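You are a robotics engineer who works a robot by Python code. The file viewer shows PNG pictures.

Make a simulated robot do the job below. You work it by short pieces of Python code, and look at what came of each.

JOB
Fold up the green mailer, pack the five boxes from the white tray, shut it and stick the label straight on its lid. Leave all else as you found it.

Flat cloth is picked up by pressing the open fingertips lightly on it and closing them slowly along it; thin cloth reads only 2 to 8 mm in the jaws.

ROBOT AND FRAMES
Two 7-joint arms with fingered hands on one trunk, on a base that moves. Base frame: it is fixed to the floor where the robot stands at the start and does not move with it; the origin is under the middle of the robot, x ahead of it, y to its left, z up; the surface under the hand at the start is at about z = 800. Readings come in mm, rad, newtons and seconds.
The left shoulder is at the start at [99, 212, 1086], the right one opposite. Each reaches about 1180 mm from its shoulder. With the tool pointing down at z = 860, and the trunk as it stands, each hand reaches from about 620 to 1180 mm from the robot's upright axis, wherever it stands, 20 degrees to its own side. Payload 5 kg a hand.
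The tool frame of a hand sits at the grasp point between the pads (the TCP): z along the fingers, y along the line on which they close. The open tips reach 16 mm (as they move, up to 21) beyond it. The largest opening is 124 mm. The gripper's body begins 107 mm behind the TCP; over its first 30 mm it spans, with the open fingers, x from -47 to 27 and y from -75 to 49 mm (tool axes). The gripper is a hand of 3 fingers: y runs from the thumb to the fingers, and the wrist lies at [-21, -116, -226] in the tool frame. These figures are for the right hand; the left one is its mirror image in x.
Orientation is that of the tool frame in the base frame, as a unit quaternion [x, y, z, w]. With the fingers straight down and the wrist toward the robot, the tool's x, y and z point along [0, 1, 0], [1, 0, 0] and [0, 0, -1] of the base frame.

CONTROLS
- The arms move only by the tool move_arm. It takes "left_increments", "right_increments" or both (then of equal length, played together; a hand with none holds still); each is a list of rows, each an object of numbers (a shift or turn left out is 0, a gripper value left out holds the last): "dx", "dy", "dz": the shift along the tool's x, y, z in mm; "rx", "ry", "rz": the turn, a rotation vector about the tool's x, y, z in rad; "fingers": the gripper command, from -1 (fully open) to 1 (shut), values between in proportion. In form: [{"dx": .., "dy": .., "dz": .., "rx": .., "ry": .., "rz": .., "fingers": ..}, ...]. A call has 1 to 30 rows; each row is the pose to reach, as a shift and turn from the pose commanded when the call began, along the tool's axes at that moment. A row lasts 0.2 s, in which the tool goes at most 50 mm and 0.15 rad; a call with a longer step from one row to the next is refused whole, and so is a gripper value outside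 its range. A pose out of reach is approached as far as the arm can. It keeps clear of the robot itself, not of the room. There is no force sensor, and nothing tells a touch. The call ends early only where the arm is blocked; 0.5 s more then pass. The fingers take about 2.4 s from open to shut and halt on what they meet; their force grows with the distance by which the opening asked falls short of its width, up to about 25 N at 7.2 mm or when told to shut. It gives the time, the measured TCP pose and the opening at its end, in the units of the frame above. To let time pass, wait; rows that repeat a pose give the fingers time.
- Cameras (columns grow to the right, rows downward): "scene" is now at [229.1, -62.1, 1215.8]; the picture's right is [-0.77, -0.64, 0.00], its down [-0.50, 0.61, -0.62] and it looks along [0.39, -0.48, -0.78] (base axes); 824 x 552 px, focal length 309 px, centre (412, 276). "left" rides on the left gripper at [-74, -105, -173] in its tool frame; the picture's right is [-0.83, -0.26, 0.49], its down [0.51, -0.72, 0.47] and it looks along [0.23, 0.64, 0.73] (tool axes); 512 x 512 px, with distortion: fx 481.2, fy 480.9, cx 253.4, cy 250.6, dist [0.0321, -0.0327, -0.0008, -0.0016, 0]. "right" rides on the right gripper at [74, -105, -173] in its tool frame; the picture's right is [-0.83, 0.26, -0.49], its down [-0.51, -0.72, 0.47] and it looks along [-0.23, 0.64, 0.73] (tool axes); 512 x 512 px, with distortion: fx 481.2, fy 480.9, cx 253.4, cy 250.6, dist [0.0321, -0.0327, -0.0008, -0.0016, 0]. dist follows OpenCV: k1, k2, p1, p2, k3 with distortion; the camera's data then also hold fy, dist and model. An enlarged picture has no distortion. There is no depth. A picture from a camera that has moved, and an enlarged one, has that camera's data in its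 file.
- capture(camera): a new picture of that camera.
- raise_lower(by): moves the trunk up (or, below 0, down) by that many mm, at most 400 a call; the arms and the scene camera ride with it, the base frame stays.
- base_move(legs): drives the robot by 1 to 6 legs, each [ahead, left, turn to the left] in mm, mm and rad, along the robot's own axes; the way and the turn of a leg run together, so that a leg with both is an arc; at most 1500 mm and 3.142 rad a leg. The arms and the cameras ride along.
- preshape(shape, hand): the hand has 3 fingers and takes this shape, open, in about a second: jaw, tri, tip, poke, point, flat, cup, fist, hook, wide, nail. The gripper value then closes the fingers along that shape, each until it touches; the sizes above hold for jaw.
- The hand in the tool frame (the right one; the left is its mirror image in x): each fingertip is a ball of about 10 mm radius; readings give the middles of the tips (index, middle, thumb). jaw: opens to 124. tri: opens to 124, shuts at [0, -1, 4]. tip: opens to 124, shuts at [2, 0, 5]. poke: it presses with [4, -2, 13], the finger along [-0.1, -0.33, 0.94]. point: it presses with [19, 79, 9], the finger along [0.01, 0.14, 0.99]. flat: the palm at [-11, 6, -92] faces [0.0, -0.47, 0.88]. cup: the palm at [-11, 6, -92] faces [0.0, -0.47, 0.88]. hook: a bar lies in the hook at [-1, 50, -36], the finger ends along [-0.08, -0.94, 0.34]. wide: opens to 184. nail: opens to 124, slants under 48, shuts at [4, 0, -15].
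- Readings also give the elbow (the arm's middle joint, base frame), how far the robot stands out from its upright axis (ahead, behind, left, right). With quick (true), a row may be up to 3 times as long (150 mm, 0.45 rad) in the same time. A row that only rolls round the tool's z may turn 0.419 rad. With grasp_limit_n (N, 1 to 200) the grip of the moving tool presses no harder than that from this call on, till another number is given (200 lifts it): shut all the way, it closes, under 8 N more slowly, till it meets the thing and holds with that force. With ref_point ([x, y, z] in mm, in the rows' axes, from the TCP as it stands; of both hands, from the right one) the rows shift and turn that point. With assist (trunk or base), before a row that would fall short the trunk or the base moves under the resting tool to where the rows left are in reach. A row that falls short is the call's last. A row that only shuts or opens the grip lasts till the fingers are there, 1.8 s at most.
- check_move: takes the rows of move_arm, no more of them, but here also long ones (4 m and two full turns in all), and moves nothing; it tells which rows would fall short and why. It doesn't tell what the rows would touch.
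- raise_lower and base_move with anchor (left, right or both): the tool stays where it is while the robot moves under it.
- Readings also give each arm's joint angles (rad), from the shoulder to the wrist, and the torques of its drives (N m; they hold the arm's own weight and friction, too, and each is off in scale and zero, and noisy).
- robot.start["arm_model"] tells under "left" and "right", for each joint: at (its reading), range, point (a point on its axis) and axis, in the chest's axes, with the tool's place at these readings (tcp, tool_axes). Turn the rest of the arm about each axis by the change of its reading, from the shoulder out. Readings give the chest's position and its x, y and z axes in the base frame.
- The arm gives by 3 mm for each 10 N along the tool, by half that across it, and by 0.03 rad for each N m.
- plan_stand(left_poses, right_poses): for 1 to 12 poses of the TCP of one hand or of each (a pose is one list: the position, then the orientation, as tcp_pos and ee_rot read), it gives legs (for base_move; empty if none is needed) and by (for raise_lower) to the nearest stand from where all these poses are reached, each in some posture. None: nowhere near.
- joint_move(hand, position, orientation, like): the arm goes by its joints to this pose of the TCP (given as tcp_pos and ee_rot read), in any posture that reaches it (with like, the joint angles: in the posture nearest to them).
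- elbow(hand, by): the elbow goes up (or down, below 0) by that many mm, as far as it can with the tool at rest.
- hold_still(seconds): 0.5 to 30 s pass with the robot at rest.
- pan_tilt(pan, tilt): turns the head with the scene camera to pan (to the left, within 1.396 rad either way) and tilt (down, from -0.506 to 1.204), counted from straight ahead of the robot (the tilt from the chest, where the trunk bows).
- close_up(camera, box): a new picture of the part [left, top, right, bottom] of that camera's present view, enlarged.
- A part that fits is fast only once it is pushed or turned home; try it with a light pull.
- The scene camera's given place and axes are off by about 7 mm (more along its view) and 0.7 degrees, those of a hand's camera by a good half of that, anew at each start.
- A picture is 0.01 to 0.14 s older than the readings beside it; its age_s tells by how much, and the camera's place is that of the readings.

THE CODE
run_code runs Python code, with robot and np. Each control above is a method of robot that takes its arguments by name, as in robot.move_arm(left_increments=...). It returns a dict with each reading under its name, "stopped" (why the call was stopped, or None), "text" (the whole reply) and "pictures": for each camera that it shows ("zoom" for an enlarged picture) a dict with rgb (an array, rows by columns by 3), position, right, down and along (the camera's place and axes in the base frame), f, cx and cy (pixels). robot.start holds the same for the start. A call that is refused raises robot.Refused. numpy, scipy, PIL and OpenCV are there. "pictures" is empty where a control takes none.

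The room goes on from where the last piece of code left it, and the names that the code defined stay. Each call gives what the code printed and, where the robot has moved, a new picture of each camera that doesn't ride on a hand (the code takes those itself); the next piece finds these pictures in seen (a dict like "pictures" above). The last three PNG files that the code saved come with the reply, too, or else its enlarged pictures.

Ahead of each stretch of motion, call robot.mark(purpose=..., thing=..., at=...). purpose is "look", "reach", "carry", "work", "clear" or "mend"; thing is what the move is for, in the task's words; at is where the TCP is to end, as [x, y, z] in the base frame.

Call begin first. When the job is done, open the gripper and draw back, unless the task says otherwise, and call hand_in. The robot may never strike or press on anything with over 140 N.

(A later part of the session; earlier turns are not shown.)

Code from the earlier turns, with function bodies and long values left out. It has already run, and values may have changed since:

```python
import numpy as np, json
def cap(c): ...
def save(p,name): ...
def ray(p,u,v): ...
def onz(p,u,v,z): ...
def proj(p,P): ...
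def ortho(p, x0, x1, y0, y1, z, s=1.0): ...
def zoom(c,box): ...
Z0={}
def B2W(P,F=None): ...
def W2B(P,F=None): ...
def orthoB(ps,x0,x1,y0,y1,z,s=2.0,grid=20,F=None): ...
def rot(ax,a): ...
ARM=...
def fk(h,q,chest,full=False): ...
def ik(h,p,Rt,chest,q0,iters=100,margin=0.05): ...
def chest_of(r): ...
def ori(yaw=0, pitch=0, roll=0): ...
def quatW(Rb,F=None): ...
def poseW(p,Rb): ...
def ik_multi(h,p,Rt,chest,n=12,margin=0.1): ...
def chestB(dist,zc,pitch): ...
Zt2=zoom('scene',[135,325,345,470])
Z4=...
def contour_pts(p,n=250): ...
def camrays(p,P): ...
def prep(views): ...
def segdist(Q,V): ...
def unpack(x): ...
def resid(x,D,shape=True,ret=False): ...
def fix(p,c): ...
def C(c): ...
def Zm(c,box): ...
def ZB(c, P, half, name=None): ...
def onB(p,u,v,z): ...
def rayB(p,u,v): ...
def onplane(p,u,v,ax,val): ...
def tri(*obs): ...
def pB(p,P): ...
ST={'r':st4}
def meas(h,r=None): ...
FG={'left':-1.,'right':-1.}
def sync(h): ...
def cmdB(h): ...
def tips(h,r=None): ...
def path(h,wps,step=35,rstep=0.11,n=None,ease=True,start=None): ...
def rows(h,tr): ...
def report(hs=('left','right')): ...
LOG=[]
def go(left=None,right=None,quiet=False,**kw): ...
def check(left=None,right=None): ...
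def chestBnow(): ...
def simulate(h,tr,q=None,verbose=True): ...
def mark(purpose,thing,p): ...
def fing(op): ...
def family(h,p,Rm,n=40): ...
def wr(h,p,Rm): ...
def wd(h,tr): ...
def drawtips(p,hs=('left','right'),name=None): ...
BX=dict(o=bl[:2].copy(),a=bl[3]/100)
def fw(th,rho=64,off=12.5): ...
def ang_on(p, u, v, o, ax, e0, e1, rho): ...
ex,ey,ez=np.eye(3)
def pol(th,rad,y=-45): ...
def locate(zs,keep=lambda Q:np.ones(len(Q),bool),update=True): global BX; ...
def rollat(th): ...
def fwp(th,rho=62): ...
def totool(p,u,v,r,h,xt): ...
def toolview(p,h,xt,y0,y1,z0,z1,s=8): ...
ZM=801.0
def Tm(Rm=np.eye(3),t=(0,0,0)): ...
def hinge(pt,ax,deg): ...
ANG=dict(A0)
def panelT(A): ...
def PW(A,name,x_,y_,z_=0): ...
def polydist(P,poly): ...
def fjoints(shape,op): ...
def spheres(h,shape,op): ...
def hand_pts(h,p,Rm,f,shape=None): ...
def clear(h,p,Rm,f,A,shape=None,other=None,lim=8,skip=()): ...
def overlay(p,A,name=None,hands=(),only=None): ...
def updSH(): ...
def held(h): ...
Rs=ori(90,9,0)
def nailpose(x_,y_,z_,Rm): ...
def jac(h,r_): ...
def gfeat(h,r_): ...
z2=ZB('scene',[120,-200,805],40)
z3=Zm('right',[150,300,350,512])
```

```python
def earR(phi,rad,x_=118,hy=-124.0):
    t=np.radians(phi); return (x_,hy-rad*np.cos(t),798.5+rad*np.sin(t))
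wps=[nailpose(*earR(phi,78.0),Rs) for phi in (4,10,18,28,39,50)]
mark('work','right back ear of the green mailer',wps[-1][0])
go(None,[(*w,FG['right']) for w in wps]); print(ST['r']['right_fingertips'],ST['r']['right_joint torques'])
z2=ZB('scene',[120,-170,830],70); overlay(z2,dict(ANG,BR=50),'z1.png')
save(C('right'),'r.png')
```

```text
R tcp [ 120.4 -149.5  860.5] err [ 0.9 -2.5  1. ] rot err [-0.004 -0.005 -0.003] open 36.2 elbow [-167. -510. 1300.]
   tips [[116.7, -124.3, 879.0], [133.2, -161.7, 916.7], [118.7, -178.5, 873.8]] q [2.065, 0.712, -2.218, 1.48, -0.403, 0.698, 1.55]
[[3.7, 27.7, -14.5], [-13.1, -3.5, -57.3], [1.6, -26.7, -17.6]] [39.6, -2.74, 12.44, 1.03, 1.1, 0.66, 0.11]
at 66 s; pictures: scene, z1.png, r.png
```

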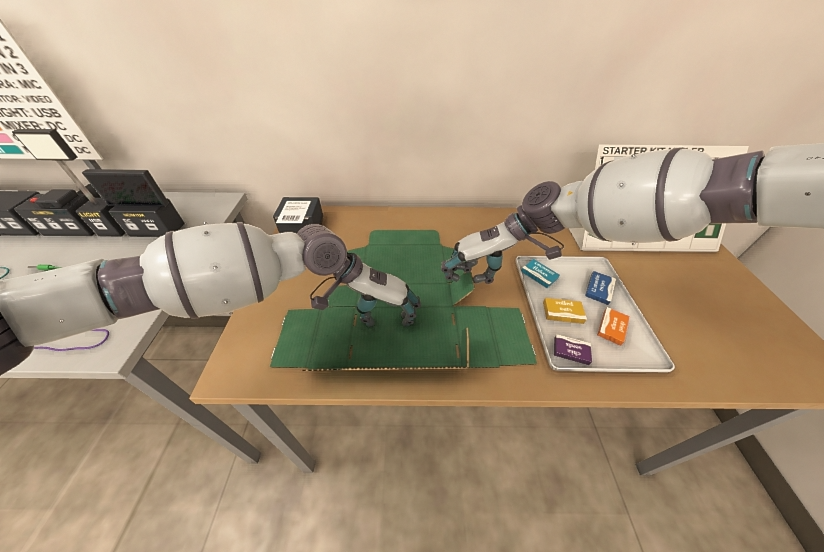

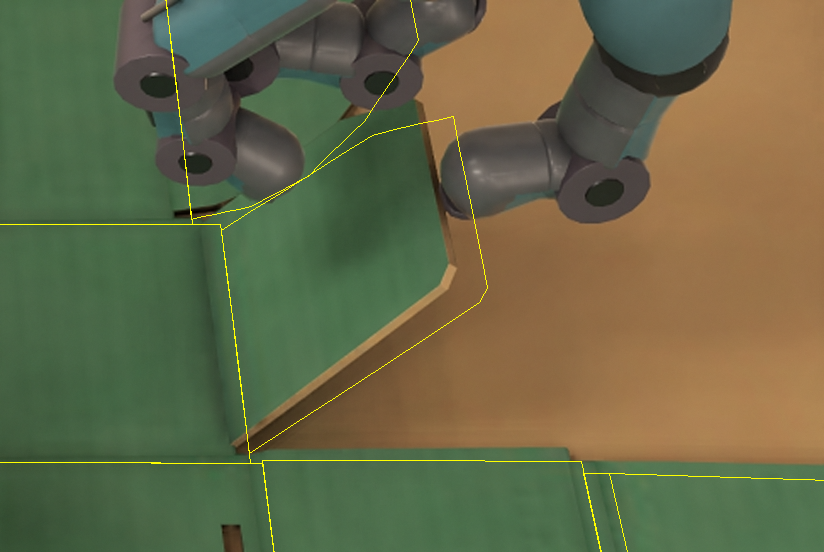

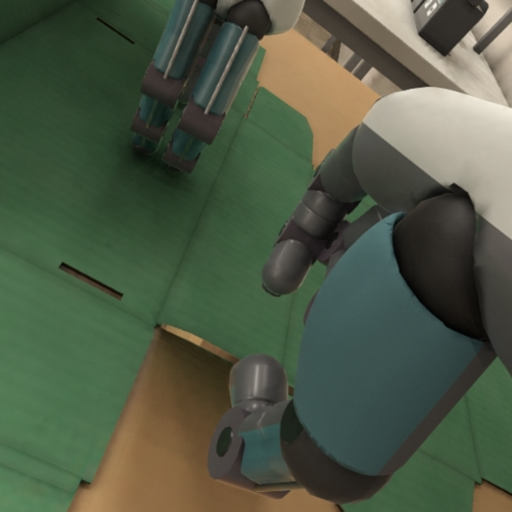

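```python
locate([ZB('scene',[0,230,802],110),ZB('scene',[0,-230,802],90),ZB('scene',[300,60,802],140)],lambda Q:(Q[:,0]>-40)&~((Q[:,0]>84)&(Q[:,0]<240)&(Q[:,1]<0)))
THN=np.array([1.5,-30,-16.5])
def ballpose(c,Rm,T_=THN): return (np.array(c,float)-Rm@T_,Rm)
c0=cmdB('right')[0]+cmdB('right')[1]@THN; print(c0)
plan=[(ballpose(c0+[0,-10,5],ori(90,12,0)),53),(ballpose([120,-213,852],ori(90,22,0)),30),(ballpose([120,-218,827],ori(90,30,0)),30)]
for phi,rho,pit in [(30,64,30),(50,63,28),(75,61,22),(100,58,15),(122,55,10),(136,54,8),(147,53,8)]:
    plan.append((ballpose(PW(dict(ANG,BR=phi),'BR',121,-125.5-rho,-13),ori(90,pit,0)),phi))
ANG['F']=62; ANG['FR']=83
for (p_,Rm),phi in plan: print(phi,(p_+Rm@THN).round(0),clear('right',p_,Rm,FG['right'],dict(ANG,BR=phi),other=held('left')))
tr=path('right',[w for w,_ in plan],step=15)
rr=check(None,tr)
if 'every row' in rr['text']:
    mark('work','right back ear of the green mailer',plan[-1][0][0])
    go(None,tr)
    z2=ZB('scene',[120,-110,830],80); overlay(z2,dict(ANG,BR=146),'z1.png'); save(C('right'),'r.png')
```

```text
shift [-0.1  2.9] turn 0.72 med 0.27 736 | from start [4.5 5.9] 1.15
[ 115.8319387  -183.58872239  871.11595577]
53 [ 116. -194.  876.] {}
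30 [ 120. -213.  852.] {}
30 [ 120. -218.  827.] {}
30 [ 121. -187.  822.] {'t2-BR': 3, 't1-table': 3, 't2-table': 4}
50 [ 121. -176.  841.] {'t2-BR': 3}
75 [ 121. -154.  857.] {'m1-BR': 7, 't2-BR': 2}
100 [ 121. -128.  860.] {'m1-BR': 3, 'm2-BR': 4, 't2-BR': 2}
122 [ 121. -107.  855.] {'m1-BR': 2, 'm2-BR': 4, 't2-BR': 2}
136 [121. -96. 848.] {'m1-BR': 6, 'm2-BR': 7, 't2-BR': 2}
147 [121. -88. 841.] {'t2-BR': 1}
check 15 every row is in reach
right fingertips at the last pose, as now bent (base frame): [[554.0, -399.0, 848.0], [558.0, -440.0, 885.0], [539.0, -452.0, 843.0]]
R tcp [122.7 -55.  828.5] err [ 0.2  1.1 -0.1] rot err [ 0.001 -0.002 -0.002] open 36.0 elbow [-129. -446. 1287.]
   tips [[119.1, -29.6, 846.7], [135.7, -66.5, 884.8], [119.1, -86.0, 840.5]] q [2.042, 0.545, -2.236, 1.454, -0.37, 0.585, 1.595]
at 69 s; pictures: scene, z1.png, r.png
```

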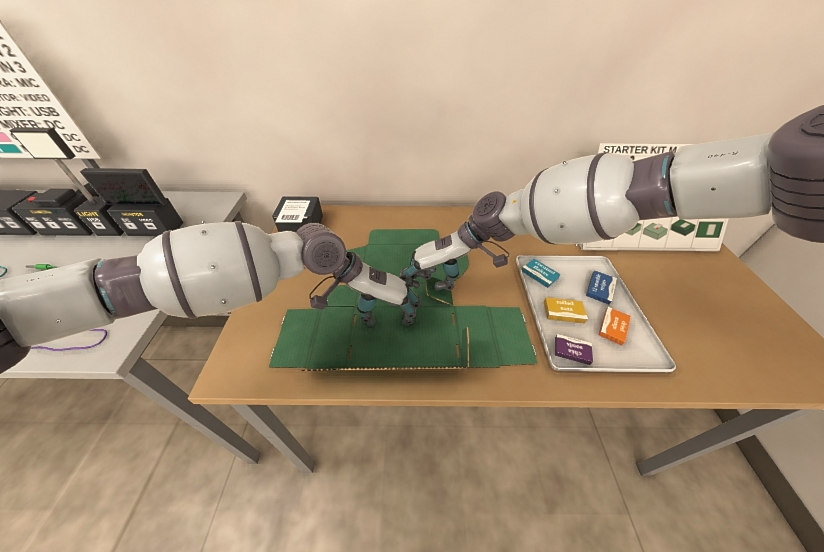

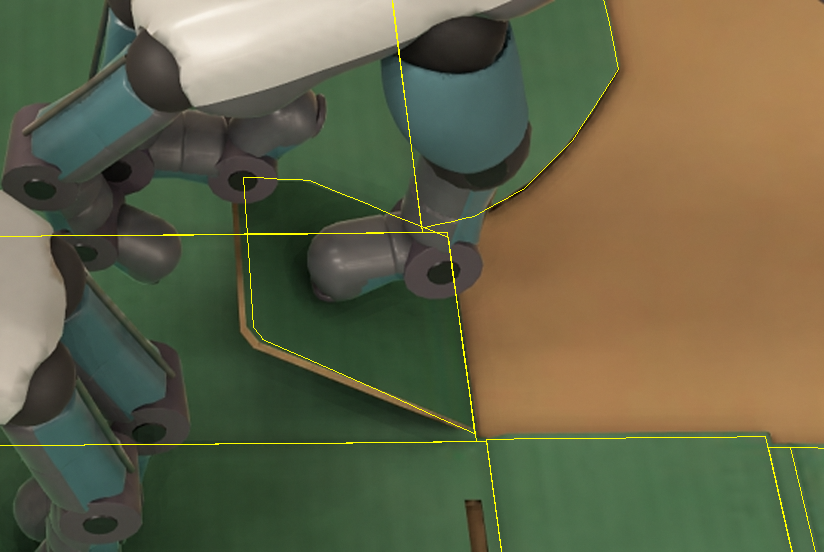

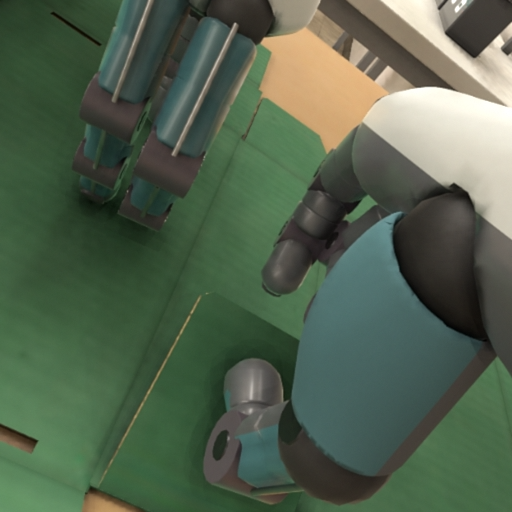

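```python
R8=ori(90,8,0)
wps=[ballpose([121,-105,857],R8),ballpose([121,-126,872],R8),ballpose([118,-143,900],R8),ballpose([80,-200,905],Rs),nailpose(5,-260,830,Rs)]
trR=path('right',wps,step=24)
pL,RLc=cmdB('left')
trL=[(pL,RLc,FG['left'])]*4+path('left',[(pL+[0,47,2],RLc)],step=9)
print(len(trR),len(trL))
rr=check(trL,trR)
if 'every row' in rr['text']:
    mark('reach','right side panel of the green mailer',wps[-1][0])
    go(trL,trR)
    BX=dict(o=B2W([0,44,0])[:2],a=BX['a'])
    locate([ZB('scene',[0,230,802],110),ZB('scene',[0,-230,802],100),ZB('scene',[300,60,802],140)],lambda Q:(Q[:,0]>-70)&~((Q[:,0]>84)&(Q[:,0]<240)&(Q[:,1]<0)))
    report()
    ANG['BR']=83
    overlay(ZB('scene',[20,-170,830],140),ANG,'z1.png'); save(C('right'),'r.png')
```

```text
13 11
check 13 every row is in reach
left fingertips at the last pose, as now bent (base frame): [[489.0, -300.0, 811.0], [513.0, -306.0, 812.0], [519.0, -222.0, 810.0]]
right fingertips at the last pose, as now bent (base frame): [[388.0, -531.0, 851.0], [392.0, -573.0, 887.0], [372.0, -585.0, 843.0]]
L tcp [ 33.1  83.6 819.7] err [ 1.8 -1.9  4. ] rot err [ 0.011 -0.001  0.002] open 64.8 elbow [-231.  548. 1140.]
   tips [[28.1, 42.6, 814.9], [50.8, 44.2, 815.9], [30.5, 129.2, 816.1]] q [1.524, 0.862, -1.503, 1.808, 1.602, -0.799, -0.719]
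R tcp [   8.4 -232.2  832.3] err [1.9 0.7 1. ] rot err [ 0.002 -0.005  0.003] open 35.8 elbow [-272. -605. 1275.]
   tips [[4.5, -207.1, 851.0], [21.2, -244.6, 888.4], [4.9, -263.4, 843.7]] q [2.018, 0.993, -2.185, 1.728, -0.611, 0.675, 1.562]
shift [ -1.7 -27.5] turn -0.72 med 0.27 860 | from start [ 2.4 22.4] 0.44
L tcp [ 34.   67.5 819.7] err [ 1.9 -1.9  4. ] rot err [ 0.011 -0.001  0.002] open 64.8 elbow [-236.  529. 1140.]
   tips [[29.5, 26.4, 814.9], [52.2, 28.3, 815.9], [30.9, 113.0, 816.1]] q [1.524, 0.862, -1.503, 1.808, 1.602, -0.799, -0.719]
R tcp [  13.2 -248.5  832.3] err [1.8 0.7 1. ] rot err [ 0.002 -0.005  0.003] open 35.8 elbow [-263. -625. 1275.]
   tips [[9.0, -223.5, 851.0], [26.2, -260.9, 888.4], [10.1, -279.8, 843.7]] q [2.018, 0.993, -2.185, 1.728, -0.611, 0.675, 1.562]
at 72 s; pictures: scene, z1.png, r.png
```

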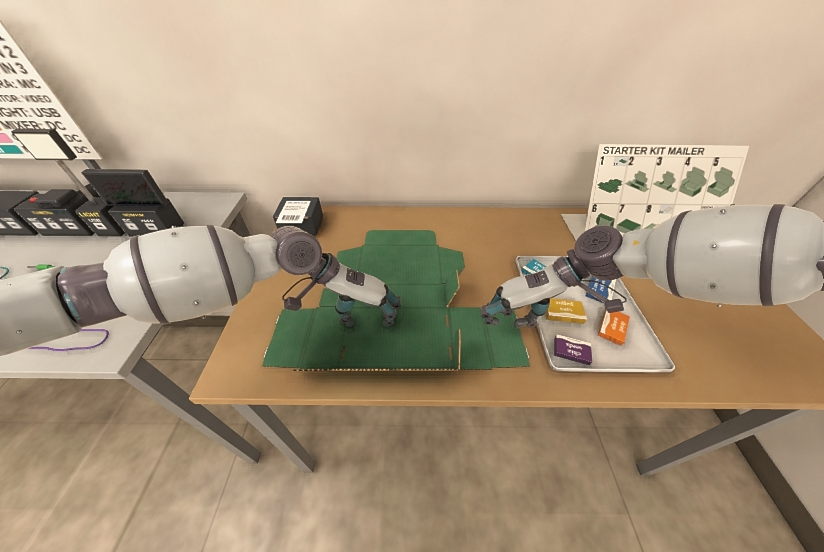

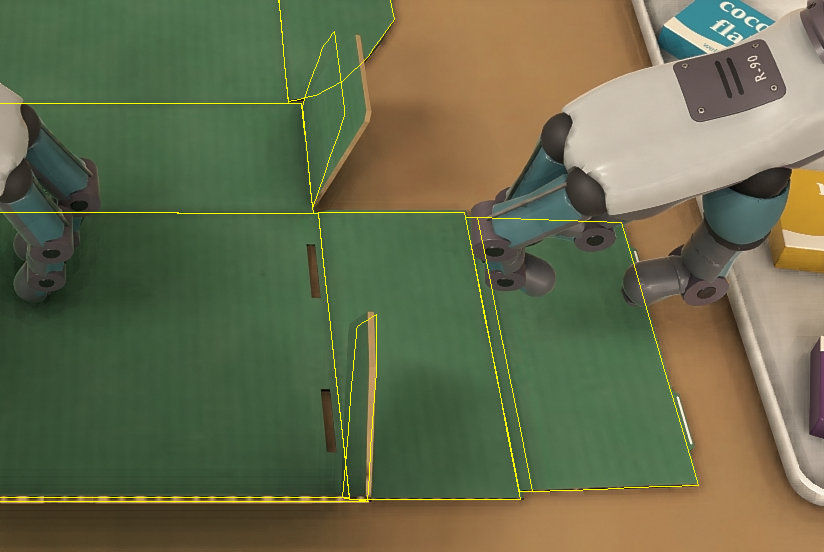

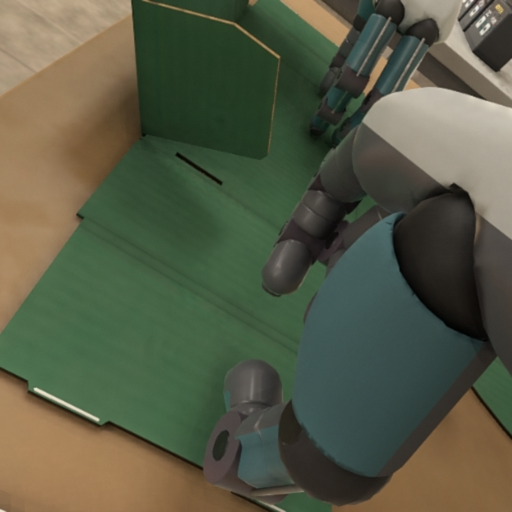

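```python
print([ang_on(ZB('scene',[20,-170,830],140),*uv,np.array([0,-125.5,ZM]),ex,-ey,ez,79.5)[0][0] for uv in [(358,37),(368,112)]])
RL=ori(-88,1.5,1)
mark('carry','green mailer',[33,72,812])
pL,RLc=cmdB('left')
trL=path('left',[([33,64,825],RLc,fing(72)),([33,46,826],RL,-1)],step=12,ease=False)+[(np.array([33,44,z_]),RL,-1) for z_ in (821,816,813)]
trL+=path('left',[([33,74,813],RL)],step=8,start=trL[-1])
go(trL,None)
BX=dict(o=B2W([0,24,0])[:2],a=BX['a'])
locate([ZB('scene',[0,230,802],110),ZB('scene',[0,-230,802],100),ZB('scene',[300,60,802],140)],lambda Q:(Q[:,0]>-70)&~((Q[:,0]>84)&(Q[:,0]<240)&(Q[:,1]<0)))
report()
ANG['BR']=72
overlay(ZB('scene',[20,-170,830],140),ANG,'z1.png')
```

```text
[(73.4, [146.3, -148.2, 877.2]), (73.8, [91.3, -147.6, 877.4])]
L tcp [ 34.9  72.4 815.9] err [ 1.9 -1.6  2.9] rot err [-0.    -0.007  0.   ] open 113.8 elbow [-236.  523. 1138.]
   tips [[28.2, 1.0, 813.7], [52.7, -0.1, 812.9], [31.3, 143.6, 811.8]] q [1.52, 0.855, -1.489, 1.77, 1.691, -0.838, -0.822]
shift [ -0.3 -21.2] turn -0.11 med 0.3 853 | from start [ 2.1 25.1] 0.33
L tcp [ 35.   69.7 815.9] err [ 1.9 -1.6  2.9] rot err [-0.    -0.007  0.   ] open 113.8 elbow [-236.  520. 1138.]
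   tips [[28.4, -1.7, 813.7], [53.0, -2.8, 812.9], [31.3, 140.9, 811.8]] q [1.52, 0.855, -1.489, 1.77, 1.691, -0.838, -0.822]
R tcp [  13.  -252.9  832. ] err [ 0.9 -0.9  0.7] rot err [ 0.002 -0.003  0.003] open 35.8 elbow [-260. -626. 1272.]
   tips [[8.8, -227.9, 850.7], [26.2, -265.1, 888.1], [10.0, -284.1, 843.4]] q [2.023, 0.995, -2.187, 1.73, -0.613, 0.677, 1.566]
at 81 s; pictures: scene, z1.png
```

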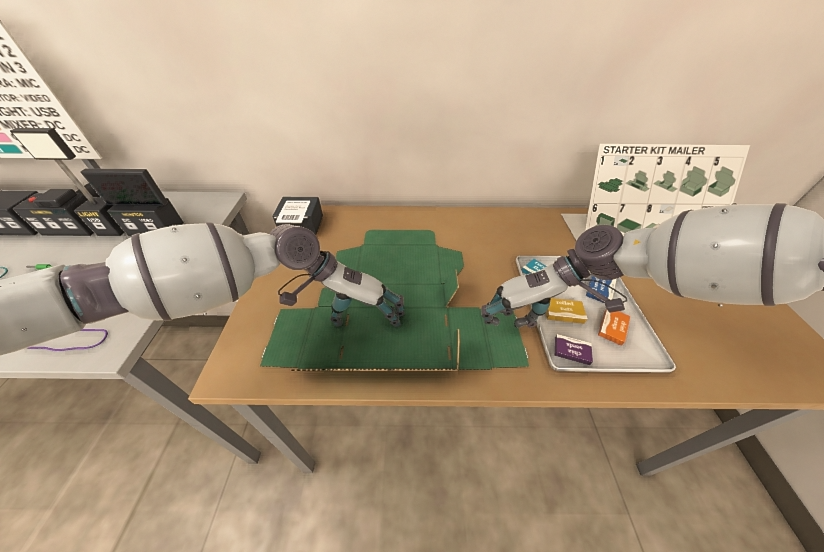

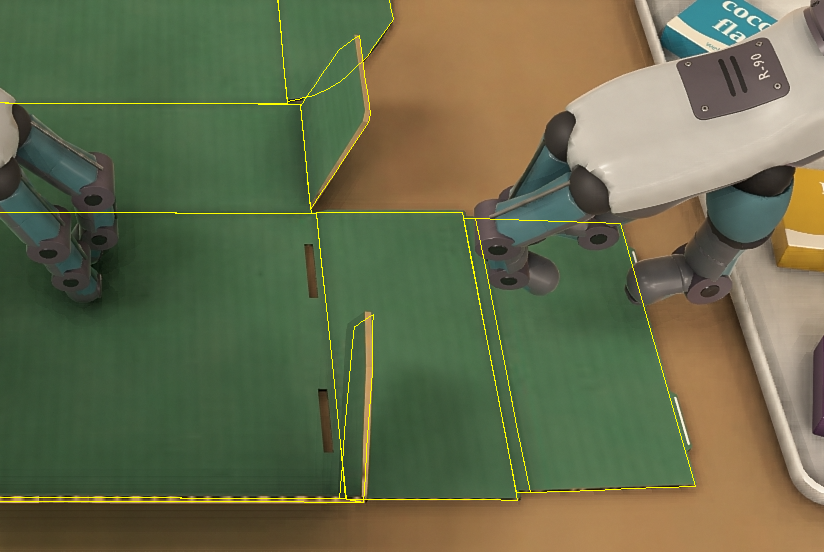

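```python
za=fix(Z0['t'],'scene'); zb=fix(Z4['tray'],'scene'); zc=fix(Zt2,'scene')
save(zb,'z1.png'); save(zc,'z2.png')
o1=orthoB([za],-120,120,-420,-260,815,3,grid=10); o2=orthoB([zb],-120,120,-420,-260,815,3,grid=10); o3=orthoB([ZB('scene',[0,-340,810],100)],-120,120,-420,-260,815,3,grid=10)
save(np.hstack([o1,o2,o3]),'o.png')
```

```text
at 83 s; pictures: z1.png, z2.png, o.png
```

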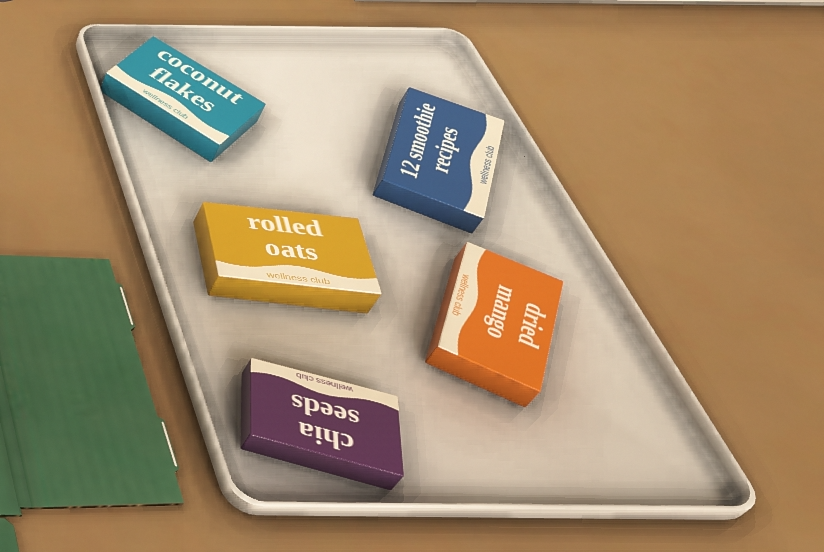

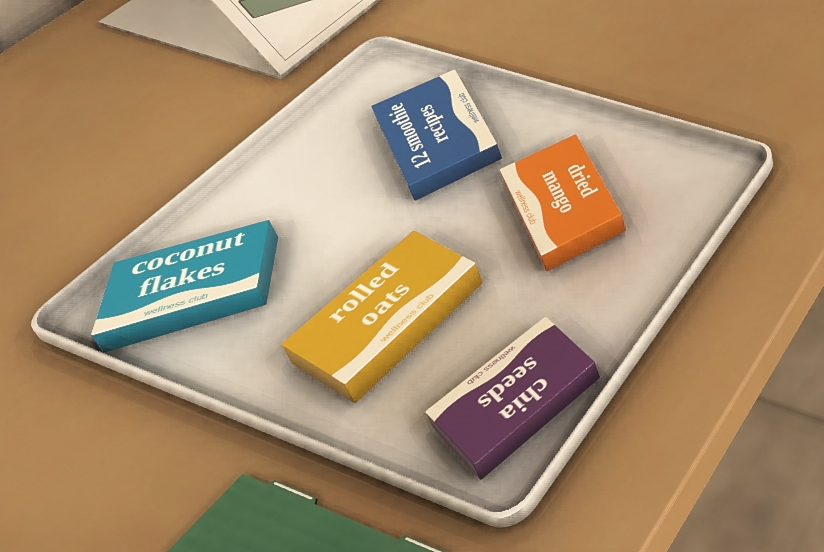

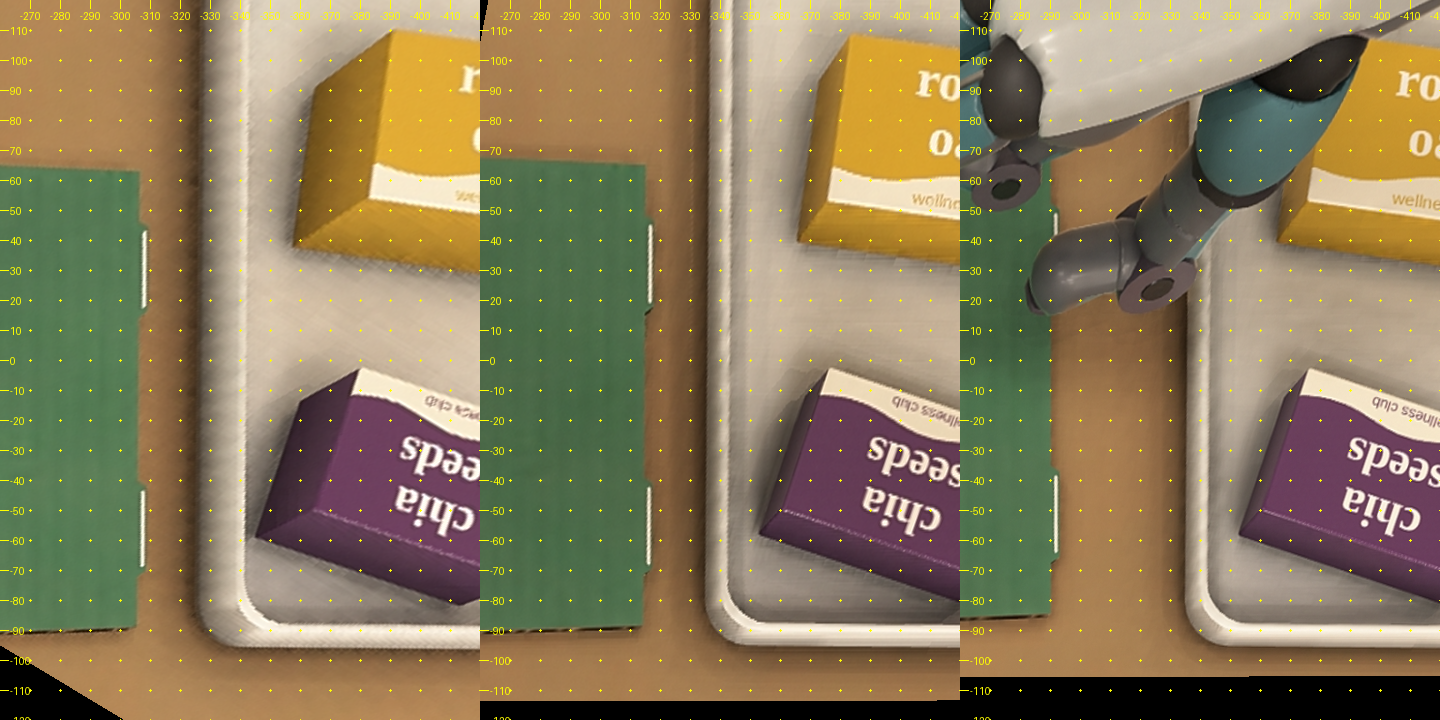

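```python
ANG['BR']=73.5
THN=np.array([2,-30,-16.5]); Rq=ori(42,9,0)
wps=[ballpose([-60,-305,836],ori(52,9,0)),ballpose([-75,-311,820],Rq)]
trR=path('right',wps,step=22,ease=False)+[(*ballpose(c,Rq),FG['right']) for c in ([-75,-311,812],[-75,-310,808.5],[-74,-305,808.5],[-73,-299.5,808.5])]
pL,RLc=cmdB('left'); trL=[(pL-[0,0,1],RLc,-1),(pL-[0,0,2.5],RLc,-1)]
rr=check(trL,trR)
if 'every row' in rr['text']:
    mark('reach','right side panel of the green mailer',trR[-1][0])
    go(trL,trR); print(ST['r']['right_fingertips'],ST['r']['right_joint torques'])
    overlay(ZB('scene',[-70,-305,805],45),ANG,'z1.png')
```

```text
check 12 every row is in reach
left fingertips at the last pose, as now bent (base frame): [[481.0, -324.0, 808.0], [505.0, -332.0, 808.0], [530.0, -191.0, 807.0]]
right fingertips at the last pose, as now bent (base frame): [[340.0, -549.0, 816.0], [312.0, -579.0, 853.0], [289.0, -572.0, 808.0]]
L tcp [ 35.4  69.9 816.2] err [ 2.3 -1.4  5.7] rot err [-0.002 -0.009  0.002] open 111.1 elbow [-236.  520. 1138.]
   tips [[29.0, -1.6, 814.1], [53.3, -0.7, 813.6], [32.7, 140.2, 813.4]] q [1.517, 0.857, -1.489, 1.768, 1.689, -0.836, -0.824]
R tcp [ -47.6 -282.8  800. ] err [ 0.4 -3.7  3.1] rot err [-0.003  0.001  0.003] open 36.1 elbow [-555. -439.  846.]
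   tips [[-31.5, -263.1, 818.6], [-48.0, -300.7, 856.1], [-72.4, -303.1, 810.9]] q [0.297, 0.419, 0.108, 2.119, -2.241, 1.323, 2.587]
[[3.7, 27.7, -14.5], [-13.1, -3.5, -57.3], [1.6, -29.9, -15.7]] [14.3, 10.45, -0.74, 13.52, 1.94, -1.36, 0.37]
at 94 s; pictures: scene, z1.png
```

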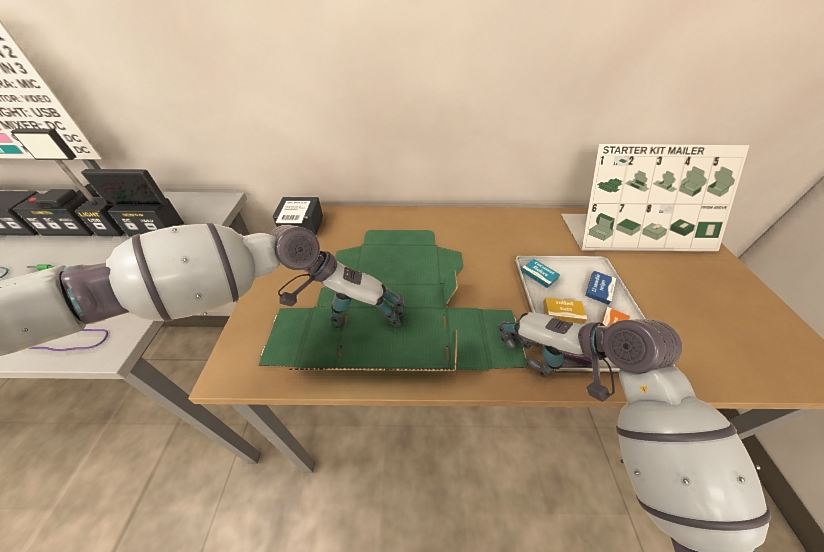

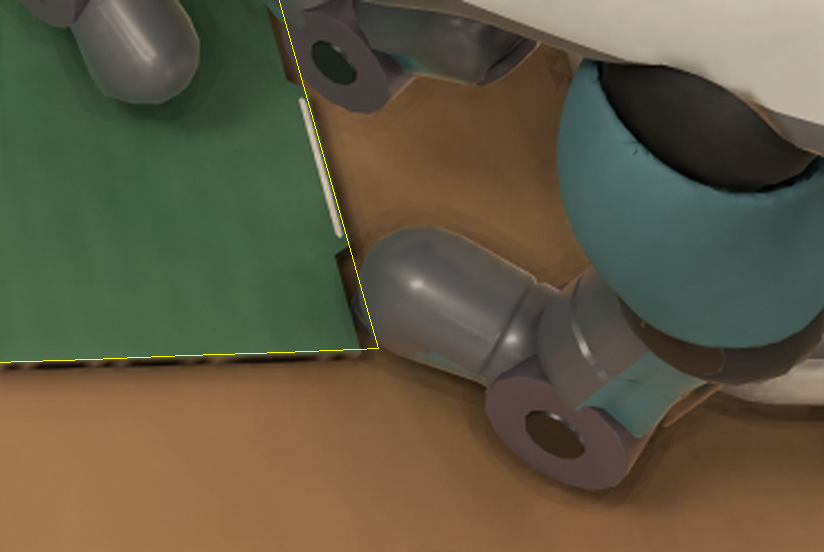

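```python
def sideball(b,Rr=78.5,hy=-209.7): 
    t=np.radians(b); return [-73,hy-Rr*np.cos(t)-10.6,809+Rr*np.sin(t)]
tr=[(*ballpose(sideball(b),Rq),FG['right']) for b in (4,10,18,28,38,48,56)]
rr=check(None,tr)
if 'every row' in rr['text']:
    mark('work','right side panel of the green mailer',tr[-1][0])
    go(None,tr)
    locate([ZB('scene',[0,230,802],110),ZB('scene',[300,60,802],140)],lambda Q:(Q[:,0]>-70)&~((Q[:,0]<240)&(Q[:,1]<0)))
    overlay(ZB('scene',[0,-220,830],110),dict(ANG,IR=56),'z1.png'); save(C('right'),'r.png'); save(C('left'),'l.png')
```

```text
check 7 every row is in reach
right fingertips at the last pose, as now bent (base frame): [[352.0, -516.0, 882.0], [323.0, -546.0, 918.0], [300.0, -539.0, 875.0]]
R tcp [ -49.  -243.6  862.3] err [-0.9  0.2 -0.2] rot err [ 0.002 -0.004 -0.002] open 36.1 elbow [-522. -431.  846.]
   tips [[-32.9, -224.1, 881.1], [-49.7, -261.8, 918.3], [-74.9, -262.7, 874.2]] q [0.375, 0.407, 0.068, 2.232, -2.286, 1.438, 2.731]
shift [-0.5  5.1] turn -0.91 med 0.21 642 | from start [ 1.6 30.2] -0.58
at 103 s; pictures: scene, z1.png, r.png, l.png
```

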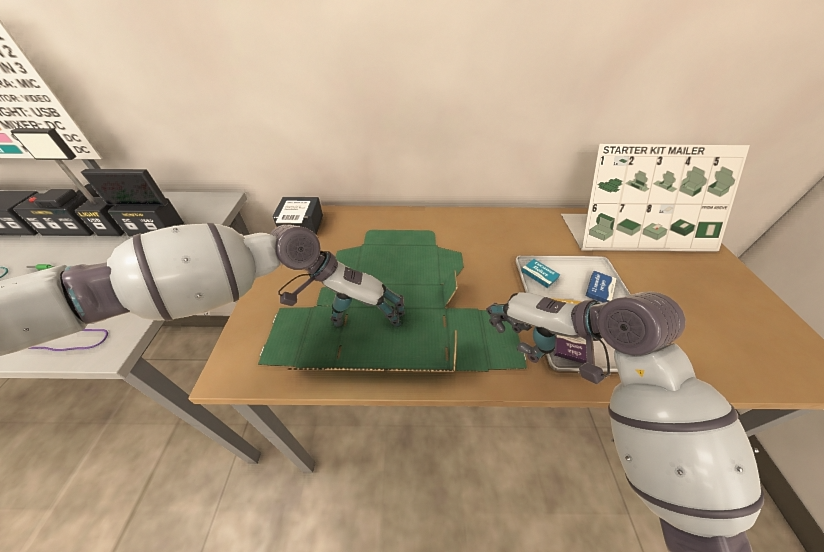

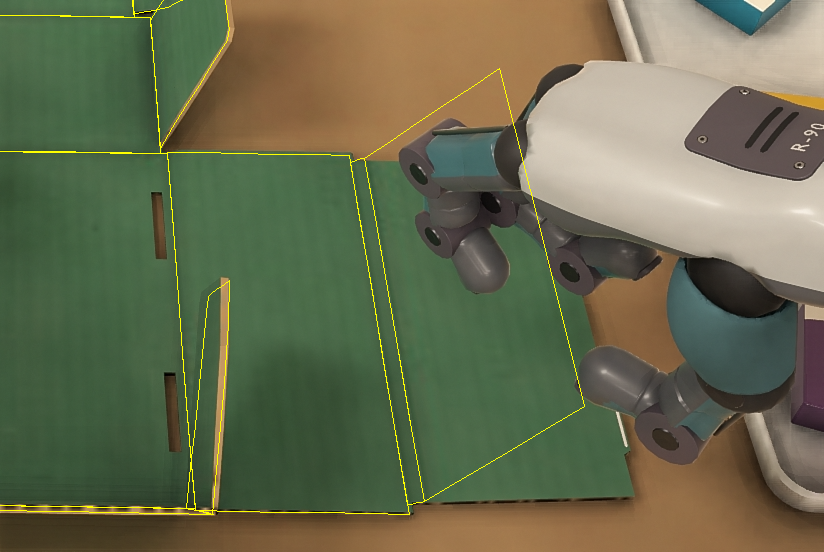

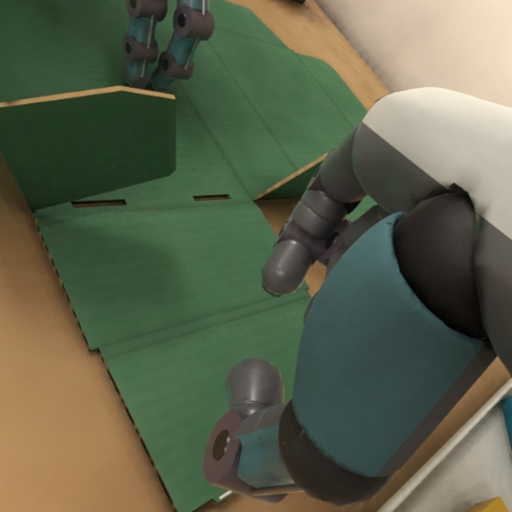

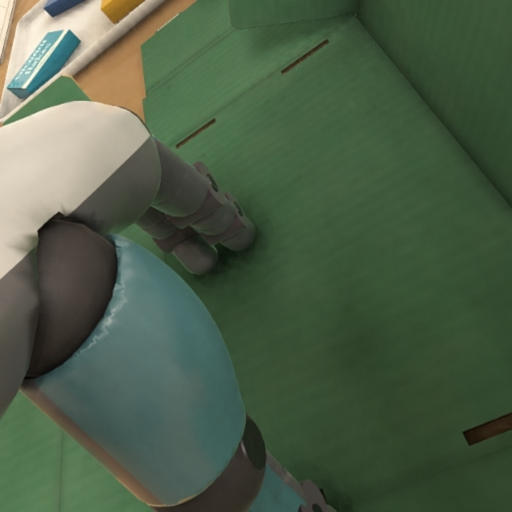

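```python
TRAYF=dict(o=B2W([0,-5.1,0])[:2],a=BX['a']+np.radians(0.91))
print(W2B(B2W([[-78,-351,815],[0,-338,815]],TRAYF)))
Rq=ori(48,9,0)
def sideball(b,od): 
    t=np.radians(b); Rr=82.7-od; return [-70,-212.7-Rr*np.cos(t)-10.3,809+Rr*np.sin(t)]
tr=path('right',[ballpose([-72,-300,845],Rq),ballpose([-72,-311,820],Rq)],step=22,ease=False)+[(*ballpose(c,Rq),FG['right']) for c in ([-72,-311,812],[-72,-310,808.5],[-71,-304.5,808.5],[-70,-299.5,808.5])]
tr+=[(*ballpose(sideball(b,od),Rq),FG['right']) for b,od in ((3,6.5),(9,7),(17,7.5),(27,8),(38,8),(48,8),(56,8))]
rr=check(None,tr)
if 'every row' in rr['text']:
    mark('mend','right side panel of the green mailer',tr[-1][0])
    go(None,tr)
    zz=ZB('scene',[0,-220,830],110)
    locate([ZB('scene',[0,230,802],110),ZB('scene',[300,60,802],140)],lambda Q:(Q[:,0]>-70)&~((Q[:,0]<240)&(Q[:,1]<0)))
    overlay(zz,dict(ANG,IR=56),'z1.png'); save(C('right'),'r.png')
```

```text
[[ -72.41564052 -357.29451303  815.        ]
 [   5.36805802 -343.05737002  815.        ]]
check 15 every row is in reach
right fingertips at the last pose, as now bent (base frame): [[350.0, -505.0, 879.0], [324.0, -538.0, 915.0], [300.0, -533.0, 872.0]]
R tcp [ -46.7 -241.1  860.1] err [0.6 0.7 0.8] rot err [ 0.002 -0.008 -0.   ] open 35.2 elbow [-510. -450.  846.]
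   tips [[-32.8, -220.1, 878.9], [-45.7, -259.2, 916.1], [-68.6, -262.0, 871.4]] q [0.386, 0.419, 0.051, 2.211, -2.227, 1.443, 2.663]
shift [-0.4  3.9] turn -0.69 med 0.23 643 | from start [ 1.3 34.1] -1.27
at 113 s; pictures: scene, z1.png, r.png
```

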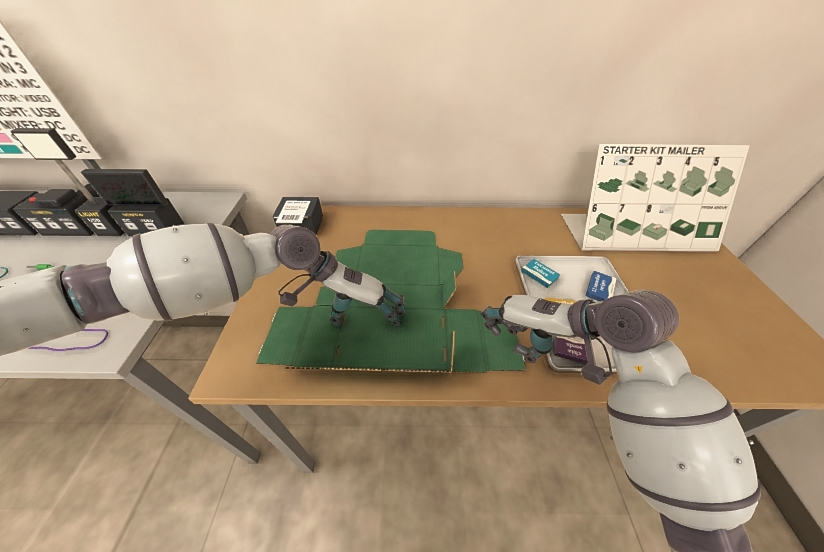

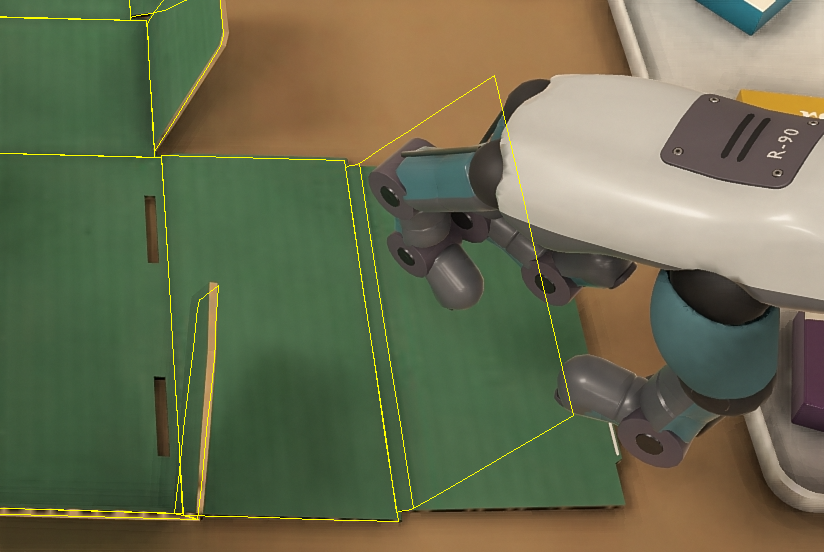

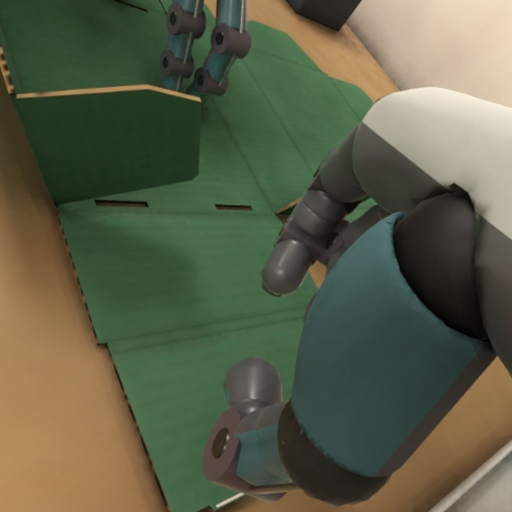

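```python
print(W2B(B2W([[-78,-351,815],[10,-338,815]],TRAYF)))
Rq=ori(90,7,0)
def sideball(b,od,x_=12): 
    t=np.radians(b); Rr=82.7-od; return [x_,-212.7-Rr*np.cos(t)-8.8,809+Rr*np.sin(t)]
tr=path('right',[ballpose([-10,-295,850],ori(80,7,0)),ballpose([12,-306.5,826],Rq)],step=22,ease=True)
q=simulate('right',tr); rr=check(None,tr)
if 'every row' in rr['text']:
    mark('mend','right side panel of the green mailer',tr[-1][0])
    go(None,tr); print(ST['r']['time_s'],ST['r']['right_fingertips'])
    zz=ZB('scene',[12,-315,815],50,'z1.png'); save(C('right'),'r.png')
```

```text
[[ -67.64522515 -362.02197409  815.        ]
 [  19.95623467 -346.56285906  815.        ]]
right sim worst 0.0007 q [ 0.69  0.54 -0.14  1.74 -1.8   1.66  1.99] elbow [-381. -503.  897.] wrist [  35. -417. 1023.]
check 8 every row is in reach
right fingertips at the last pose, as now bent (base frame): [[378.0, -542.0, 832.0], [381.0, -582.0, 870.0], [360.0, -594.0, 826.0]]
R tcp [  14.5 -274.6  813.7] err [1.  0.1 0.4] rot err [ 0.    -0.002  0.001] open 35.2 elbow [-381. -504.  897.]
   tips [[10.7, -248.9, 831.5], [27.5, -285.1, 870.2], [12.2, -304.3, 826.3]] q [0.688, 0.545, -0.147, 1.745, -1.796, 1.656, 1.991]
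117.3 [[3.7, 27.7, -14.5], [-13.1, -3.5, -57.3], [2.3, -27.9, -16.1]]
at 120 s; pictures: scene, z1.png, r.png
```

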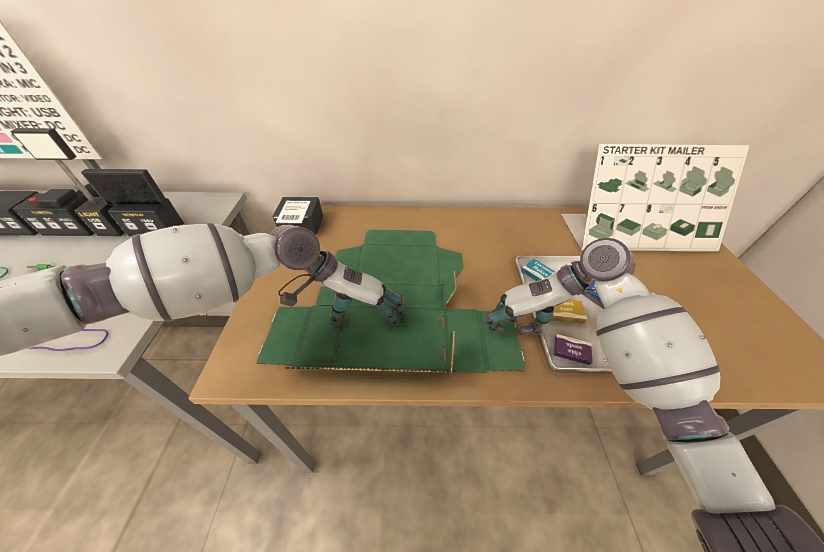

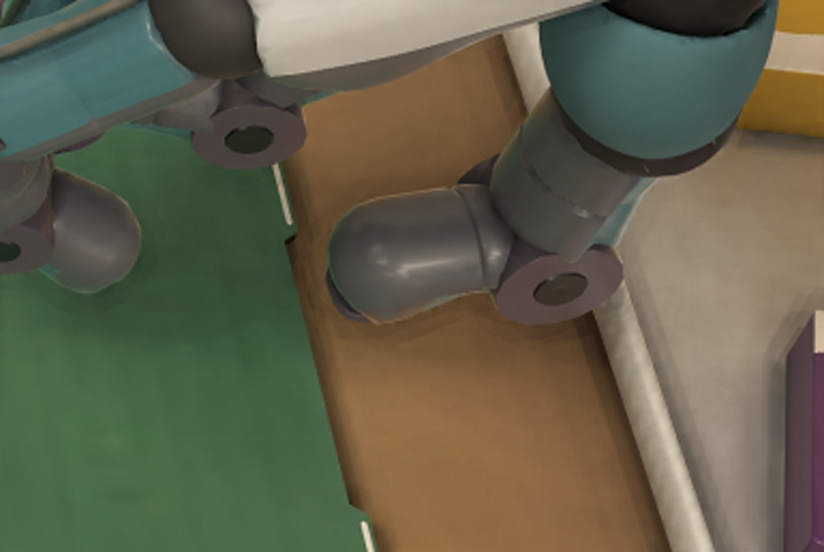

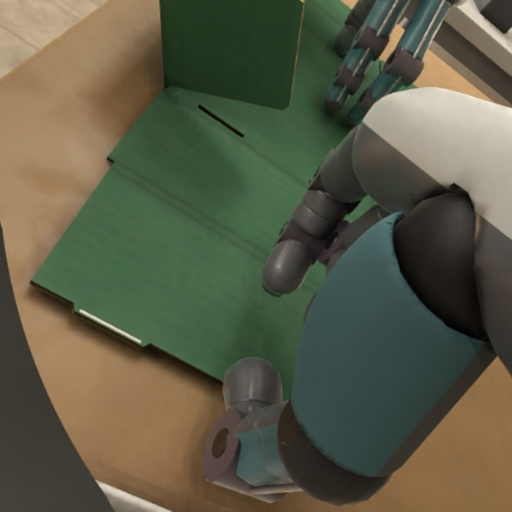

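```python
zr1=Zm('right',[20,250,160,390]); save(zr1,'z1.png')
zs1=ZB('scene',[-50,-295,803],42); save(zs1,'z2.png')
print(onB(zz,288,242,802.5),onB(zz,350,503,802.5),onB(zz,325,400,802.5),onB(zz,618,370,815))
```

```text
[  29.50357609 -296.96457019  802.5       ] [ -26.05261697 -296.57040732  802.5       ] [  -4.82759602 -296.62356006  802.5       ] [  -4.85701146 -345.97253503  815.        ]
at 123 s; pictures: z1.png, z2.png
```

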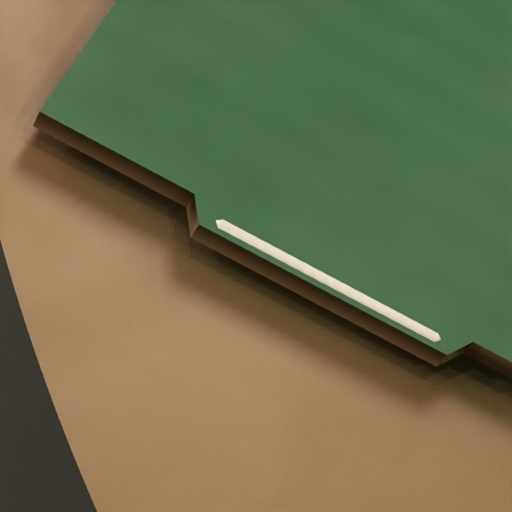

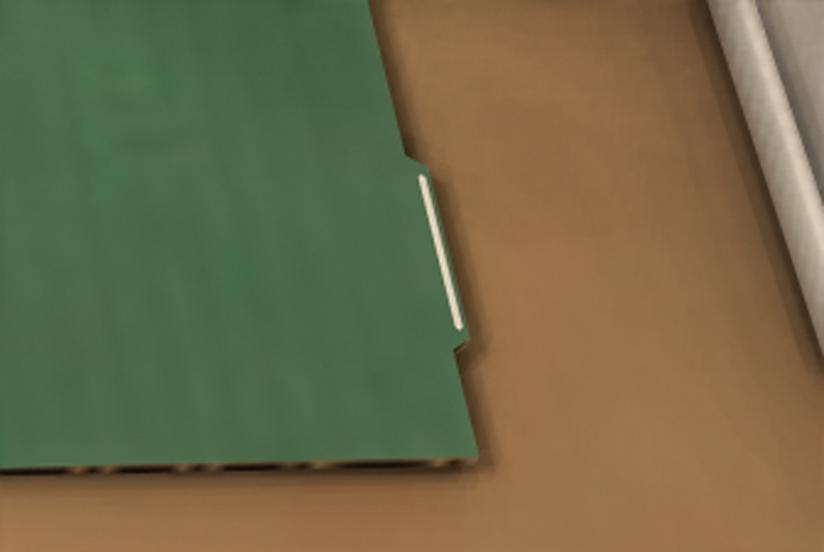

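```python
print(tri((zr1,41,111),(zs1,477,459)),tri((zr1,194,194),(zs1,454,350)),tri((zr1,471,343),(zs1,405,155)))
print(onB(zr1,41,111,802.5),onB(zr1,194,194,802.5),onB(zr1,471,343,802.5))
print(onB(zs1,477,459,802.5),onB(zs1,454,350,802.5),onB(zs1,405,155,802.5))
pr_=C('right'); print(onB(pr_,108,158,802.5),onB(pr_,200,104,802.5),onB(pr_,243,135,802.5))
save(np.hstack([orthoB(pr_,-100,60,-310,-110,802.5,3.5,grid=10),orthoB(ZB('scene',[-20,-210,802],100),-100,60,-310,-110,802.5,3.5,grid=10)]),'o.png')
```

```text
(array([ -78.2, -295.1,  805. ]), [0.1, 0.1]) (array([ -61. , -295.5,  805.4]), [0.0, 0.0]) (array([ -27.8, -295.5,  805.1]), [0.1, 0.1])
[ -78.44214717 -293.39064945  802.5       ] [ -60.98215437 -293.60194263  802.5       ] [ -27.43077337 -293.86716682  802.5       ]
[ -77.07641978 -296.06471386  802.5       ] [ -59.41838764 -296.62100521  802.5       ] [ -26.2153322  -296.44035204  802.5       ]
[ -84.1970396 -211.2608581  802.5      ] [ -60.70078923 -118.9567926   802.5       ] [ -26.76910804 -120.59904277  802.5       ]
at 126 s; pictures: o.png
```

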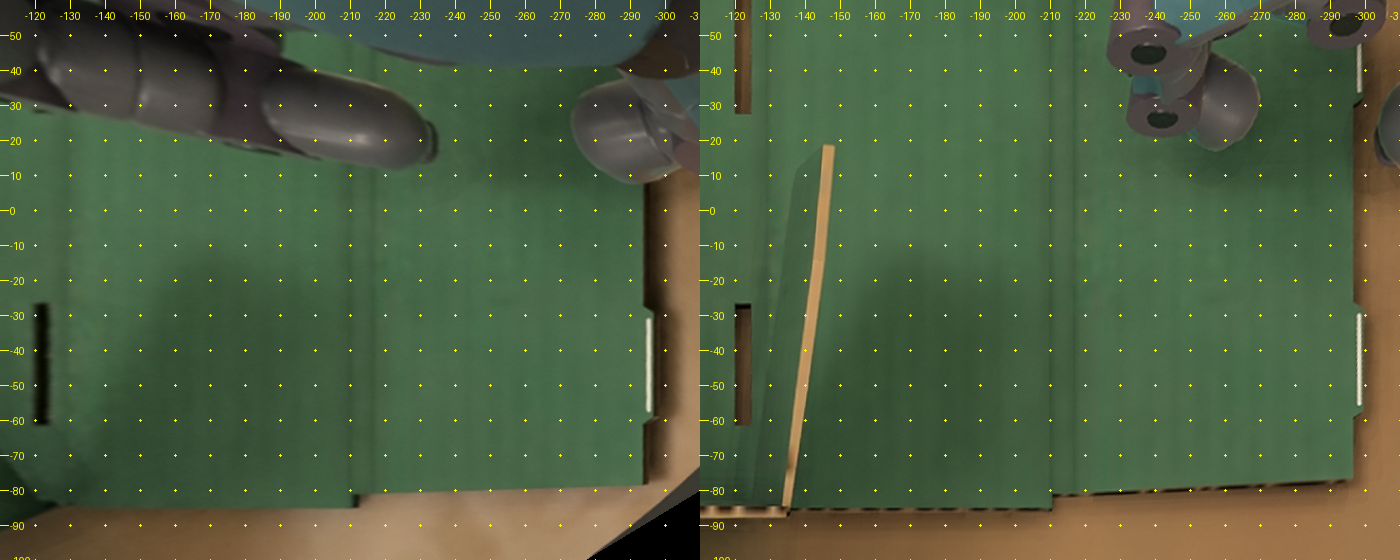

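```python
THN=np.array([2.3,-28.5,-16.2])
tr=[(*ballpose(c,Rq),FG['right']) for c in ([11,-307,817],[11,-307,811],[11,-306.5,808.7],[11,-302.5,808.7],[11,-298.5,808.7])]
tr+=[(*ballpose(sideball(b,od,11),Rq),FG['right']) for b,od in ((4,6),(12,6),(23,6),(35,6),(46,6),(55,6))]
mark('work','right side panel of the green mailer',tr[-1][0])
go(None,tr)
zz=ZB('scene',[0,-220,830],110); overlay(zz,dict(ANG,IR=56),'z1.png'); save(C('right'),'r.png')
```

```text
R tcp [  14.4 -236.6  860.9] err [ 1.9 -2.9  1.8] rot err [-0.006 -0.003 -0.001] open 37.0 elbow [-356. -493.  901.]
   tips [[10.7, -210.8, 878.5], [27.3, -246.8, 917.4], [12.0, -267.5, 874.2]] q [0.745, 0.522, -0.178, 1.829, -1.805, 1.686, 2.126]
at 131 s; pictures: scene, z1.png, r.png
```

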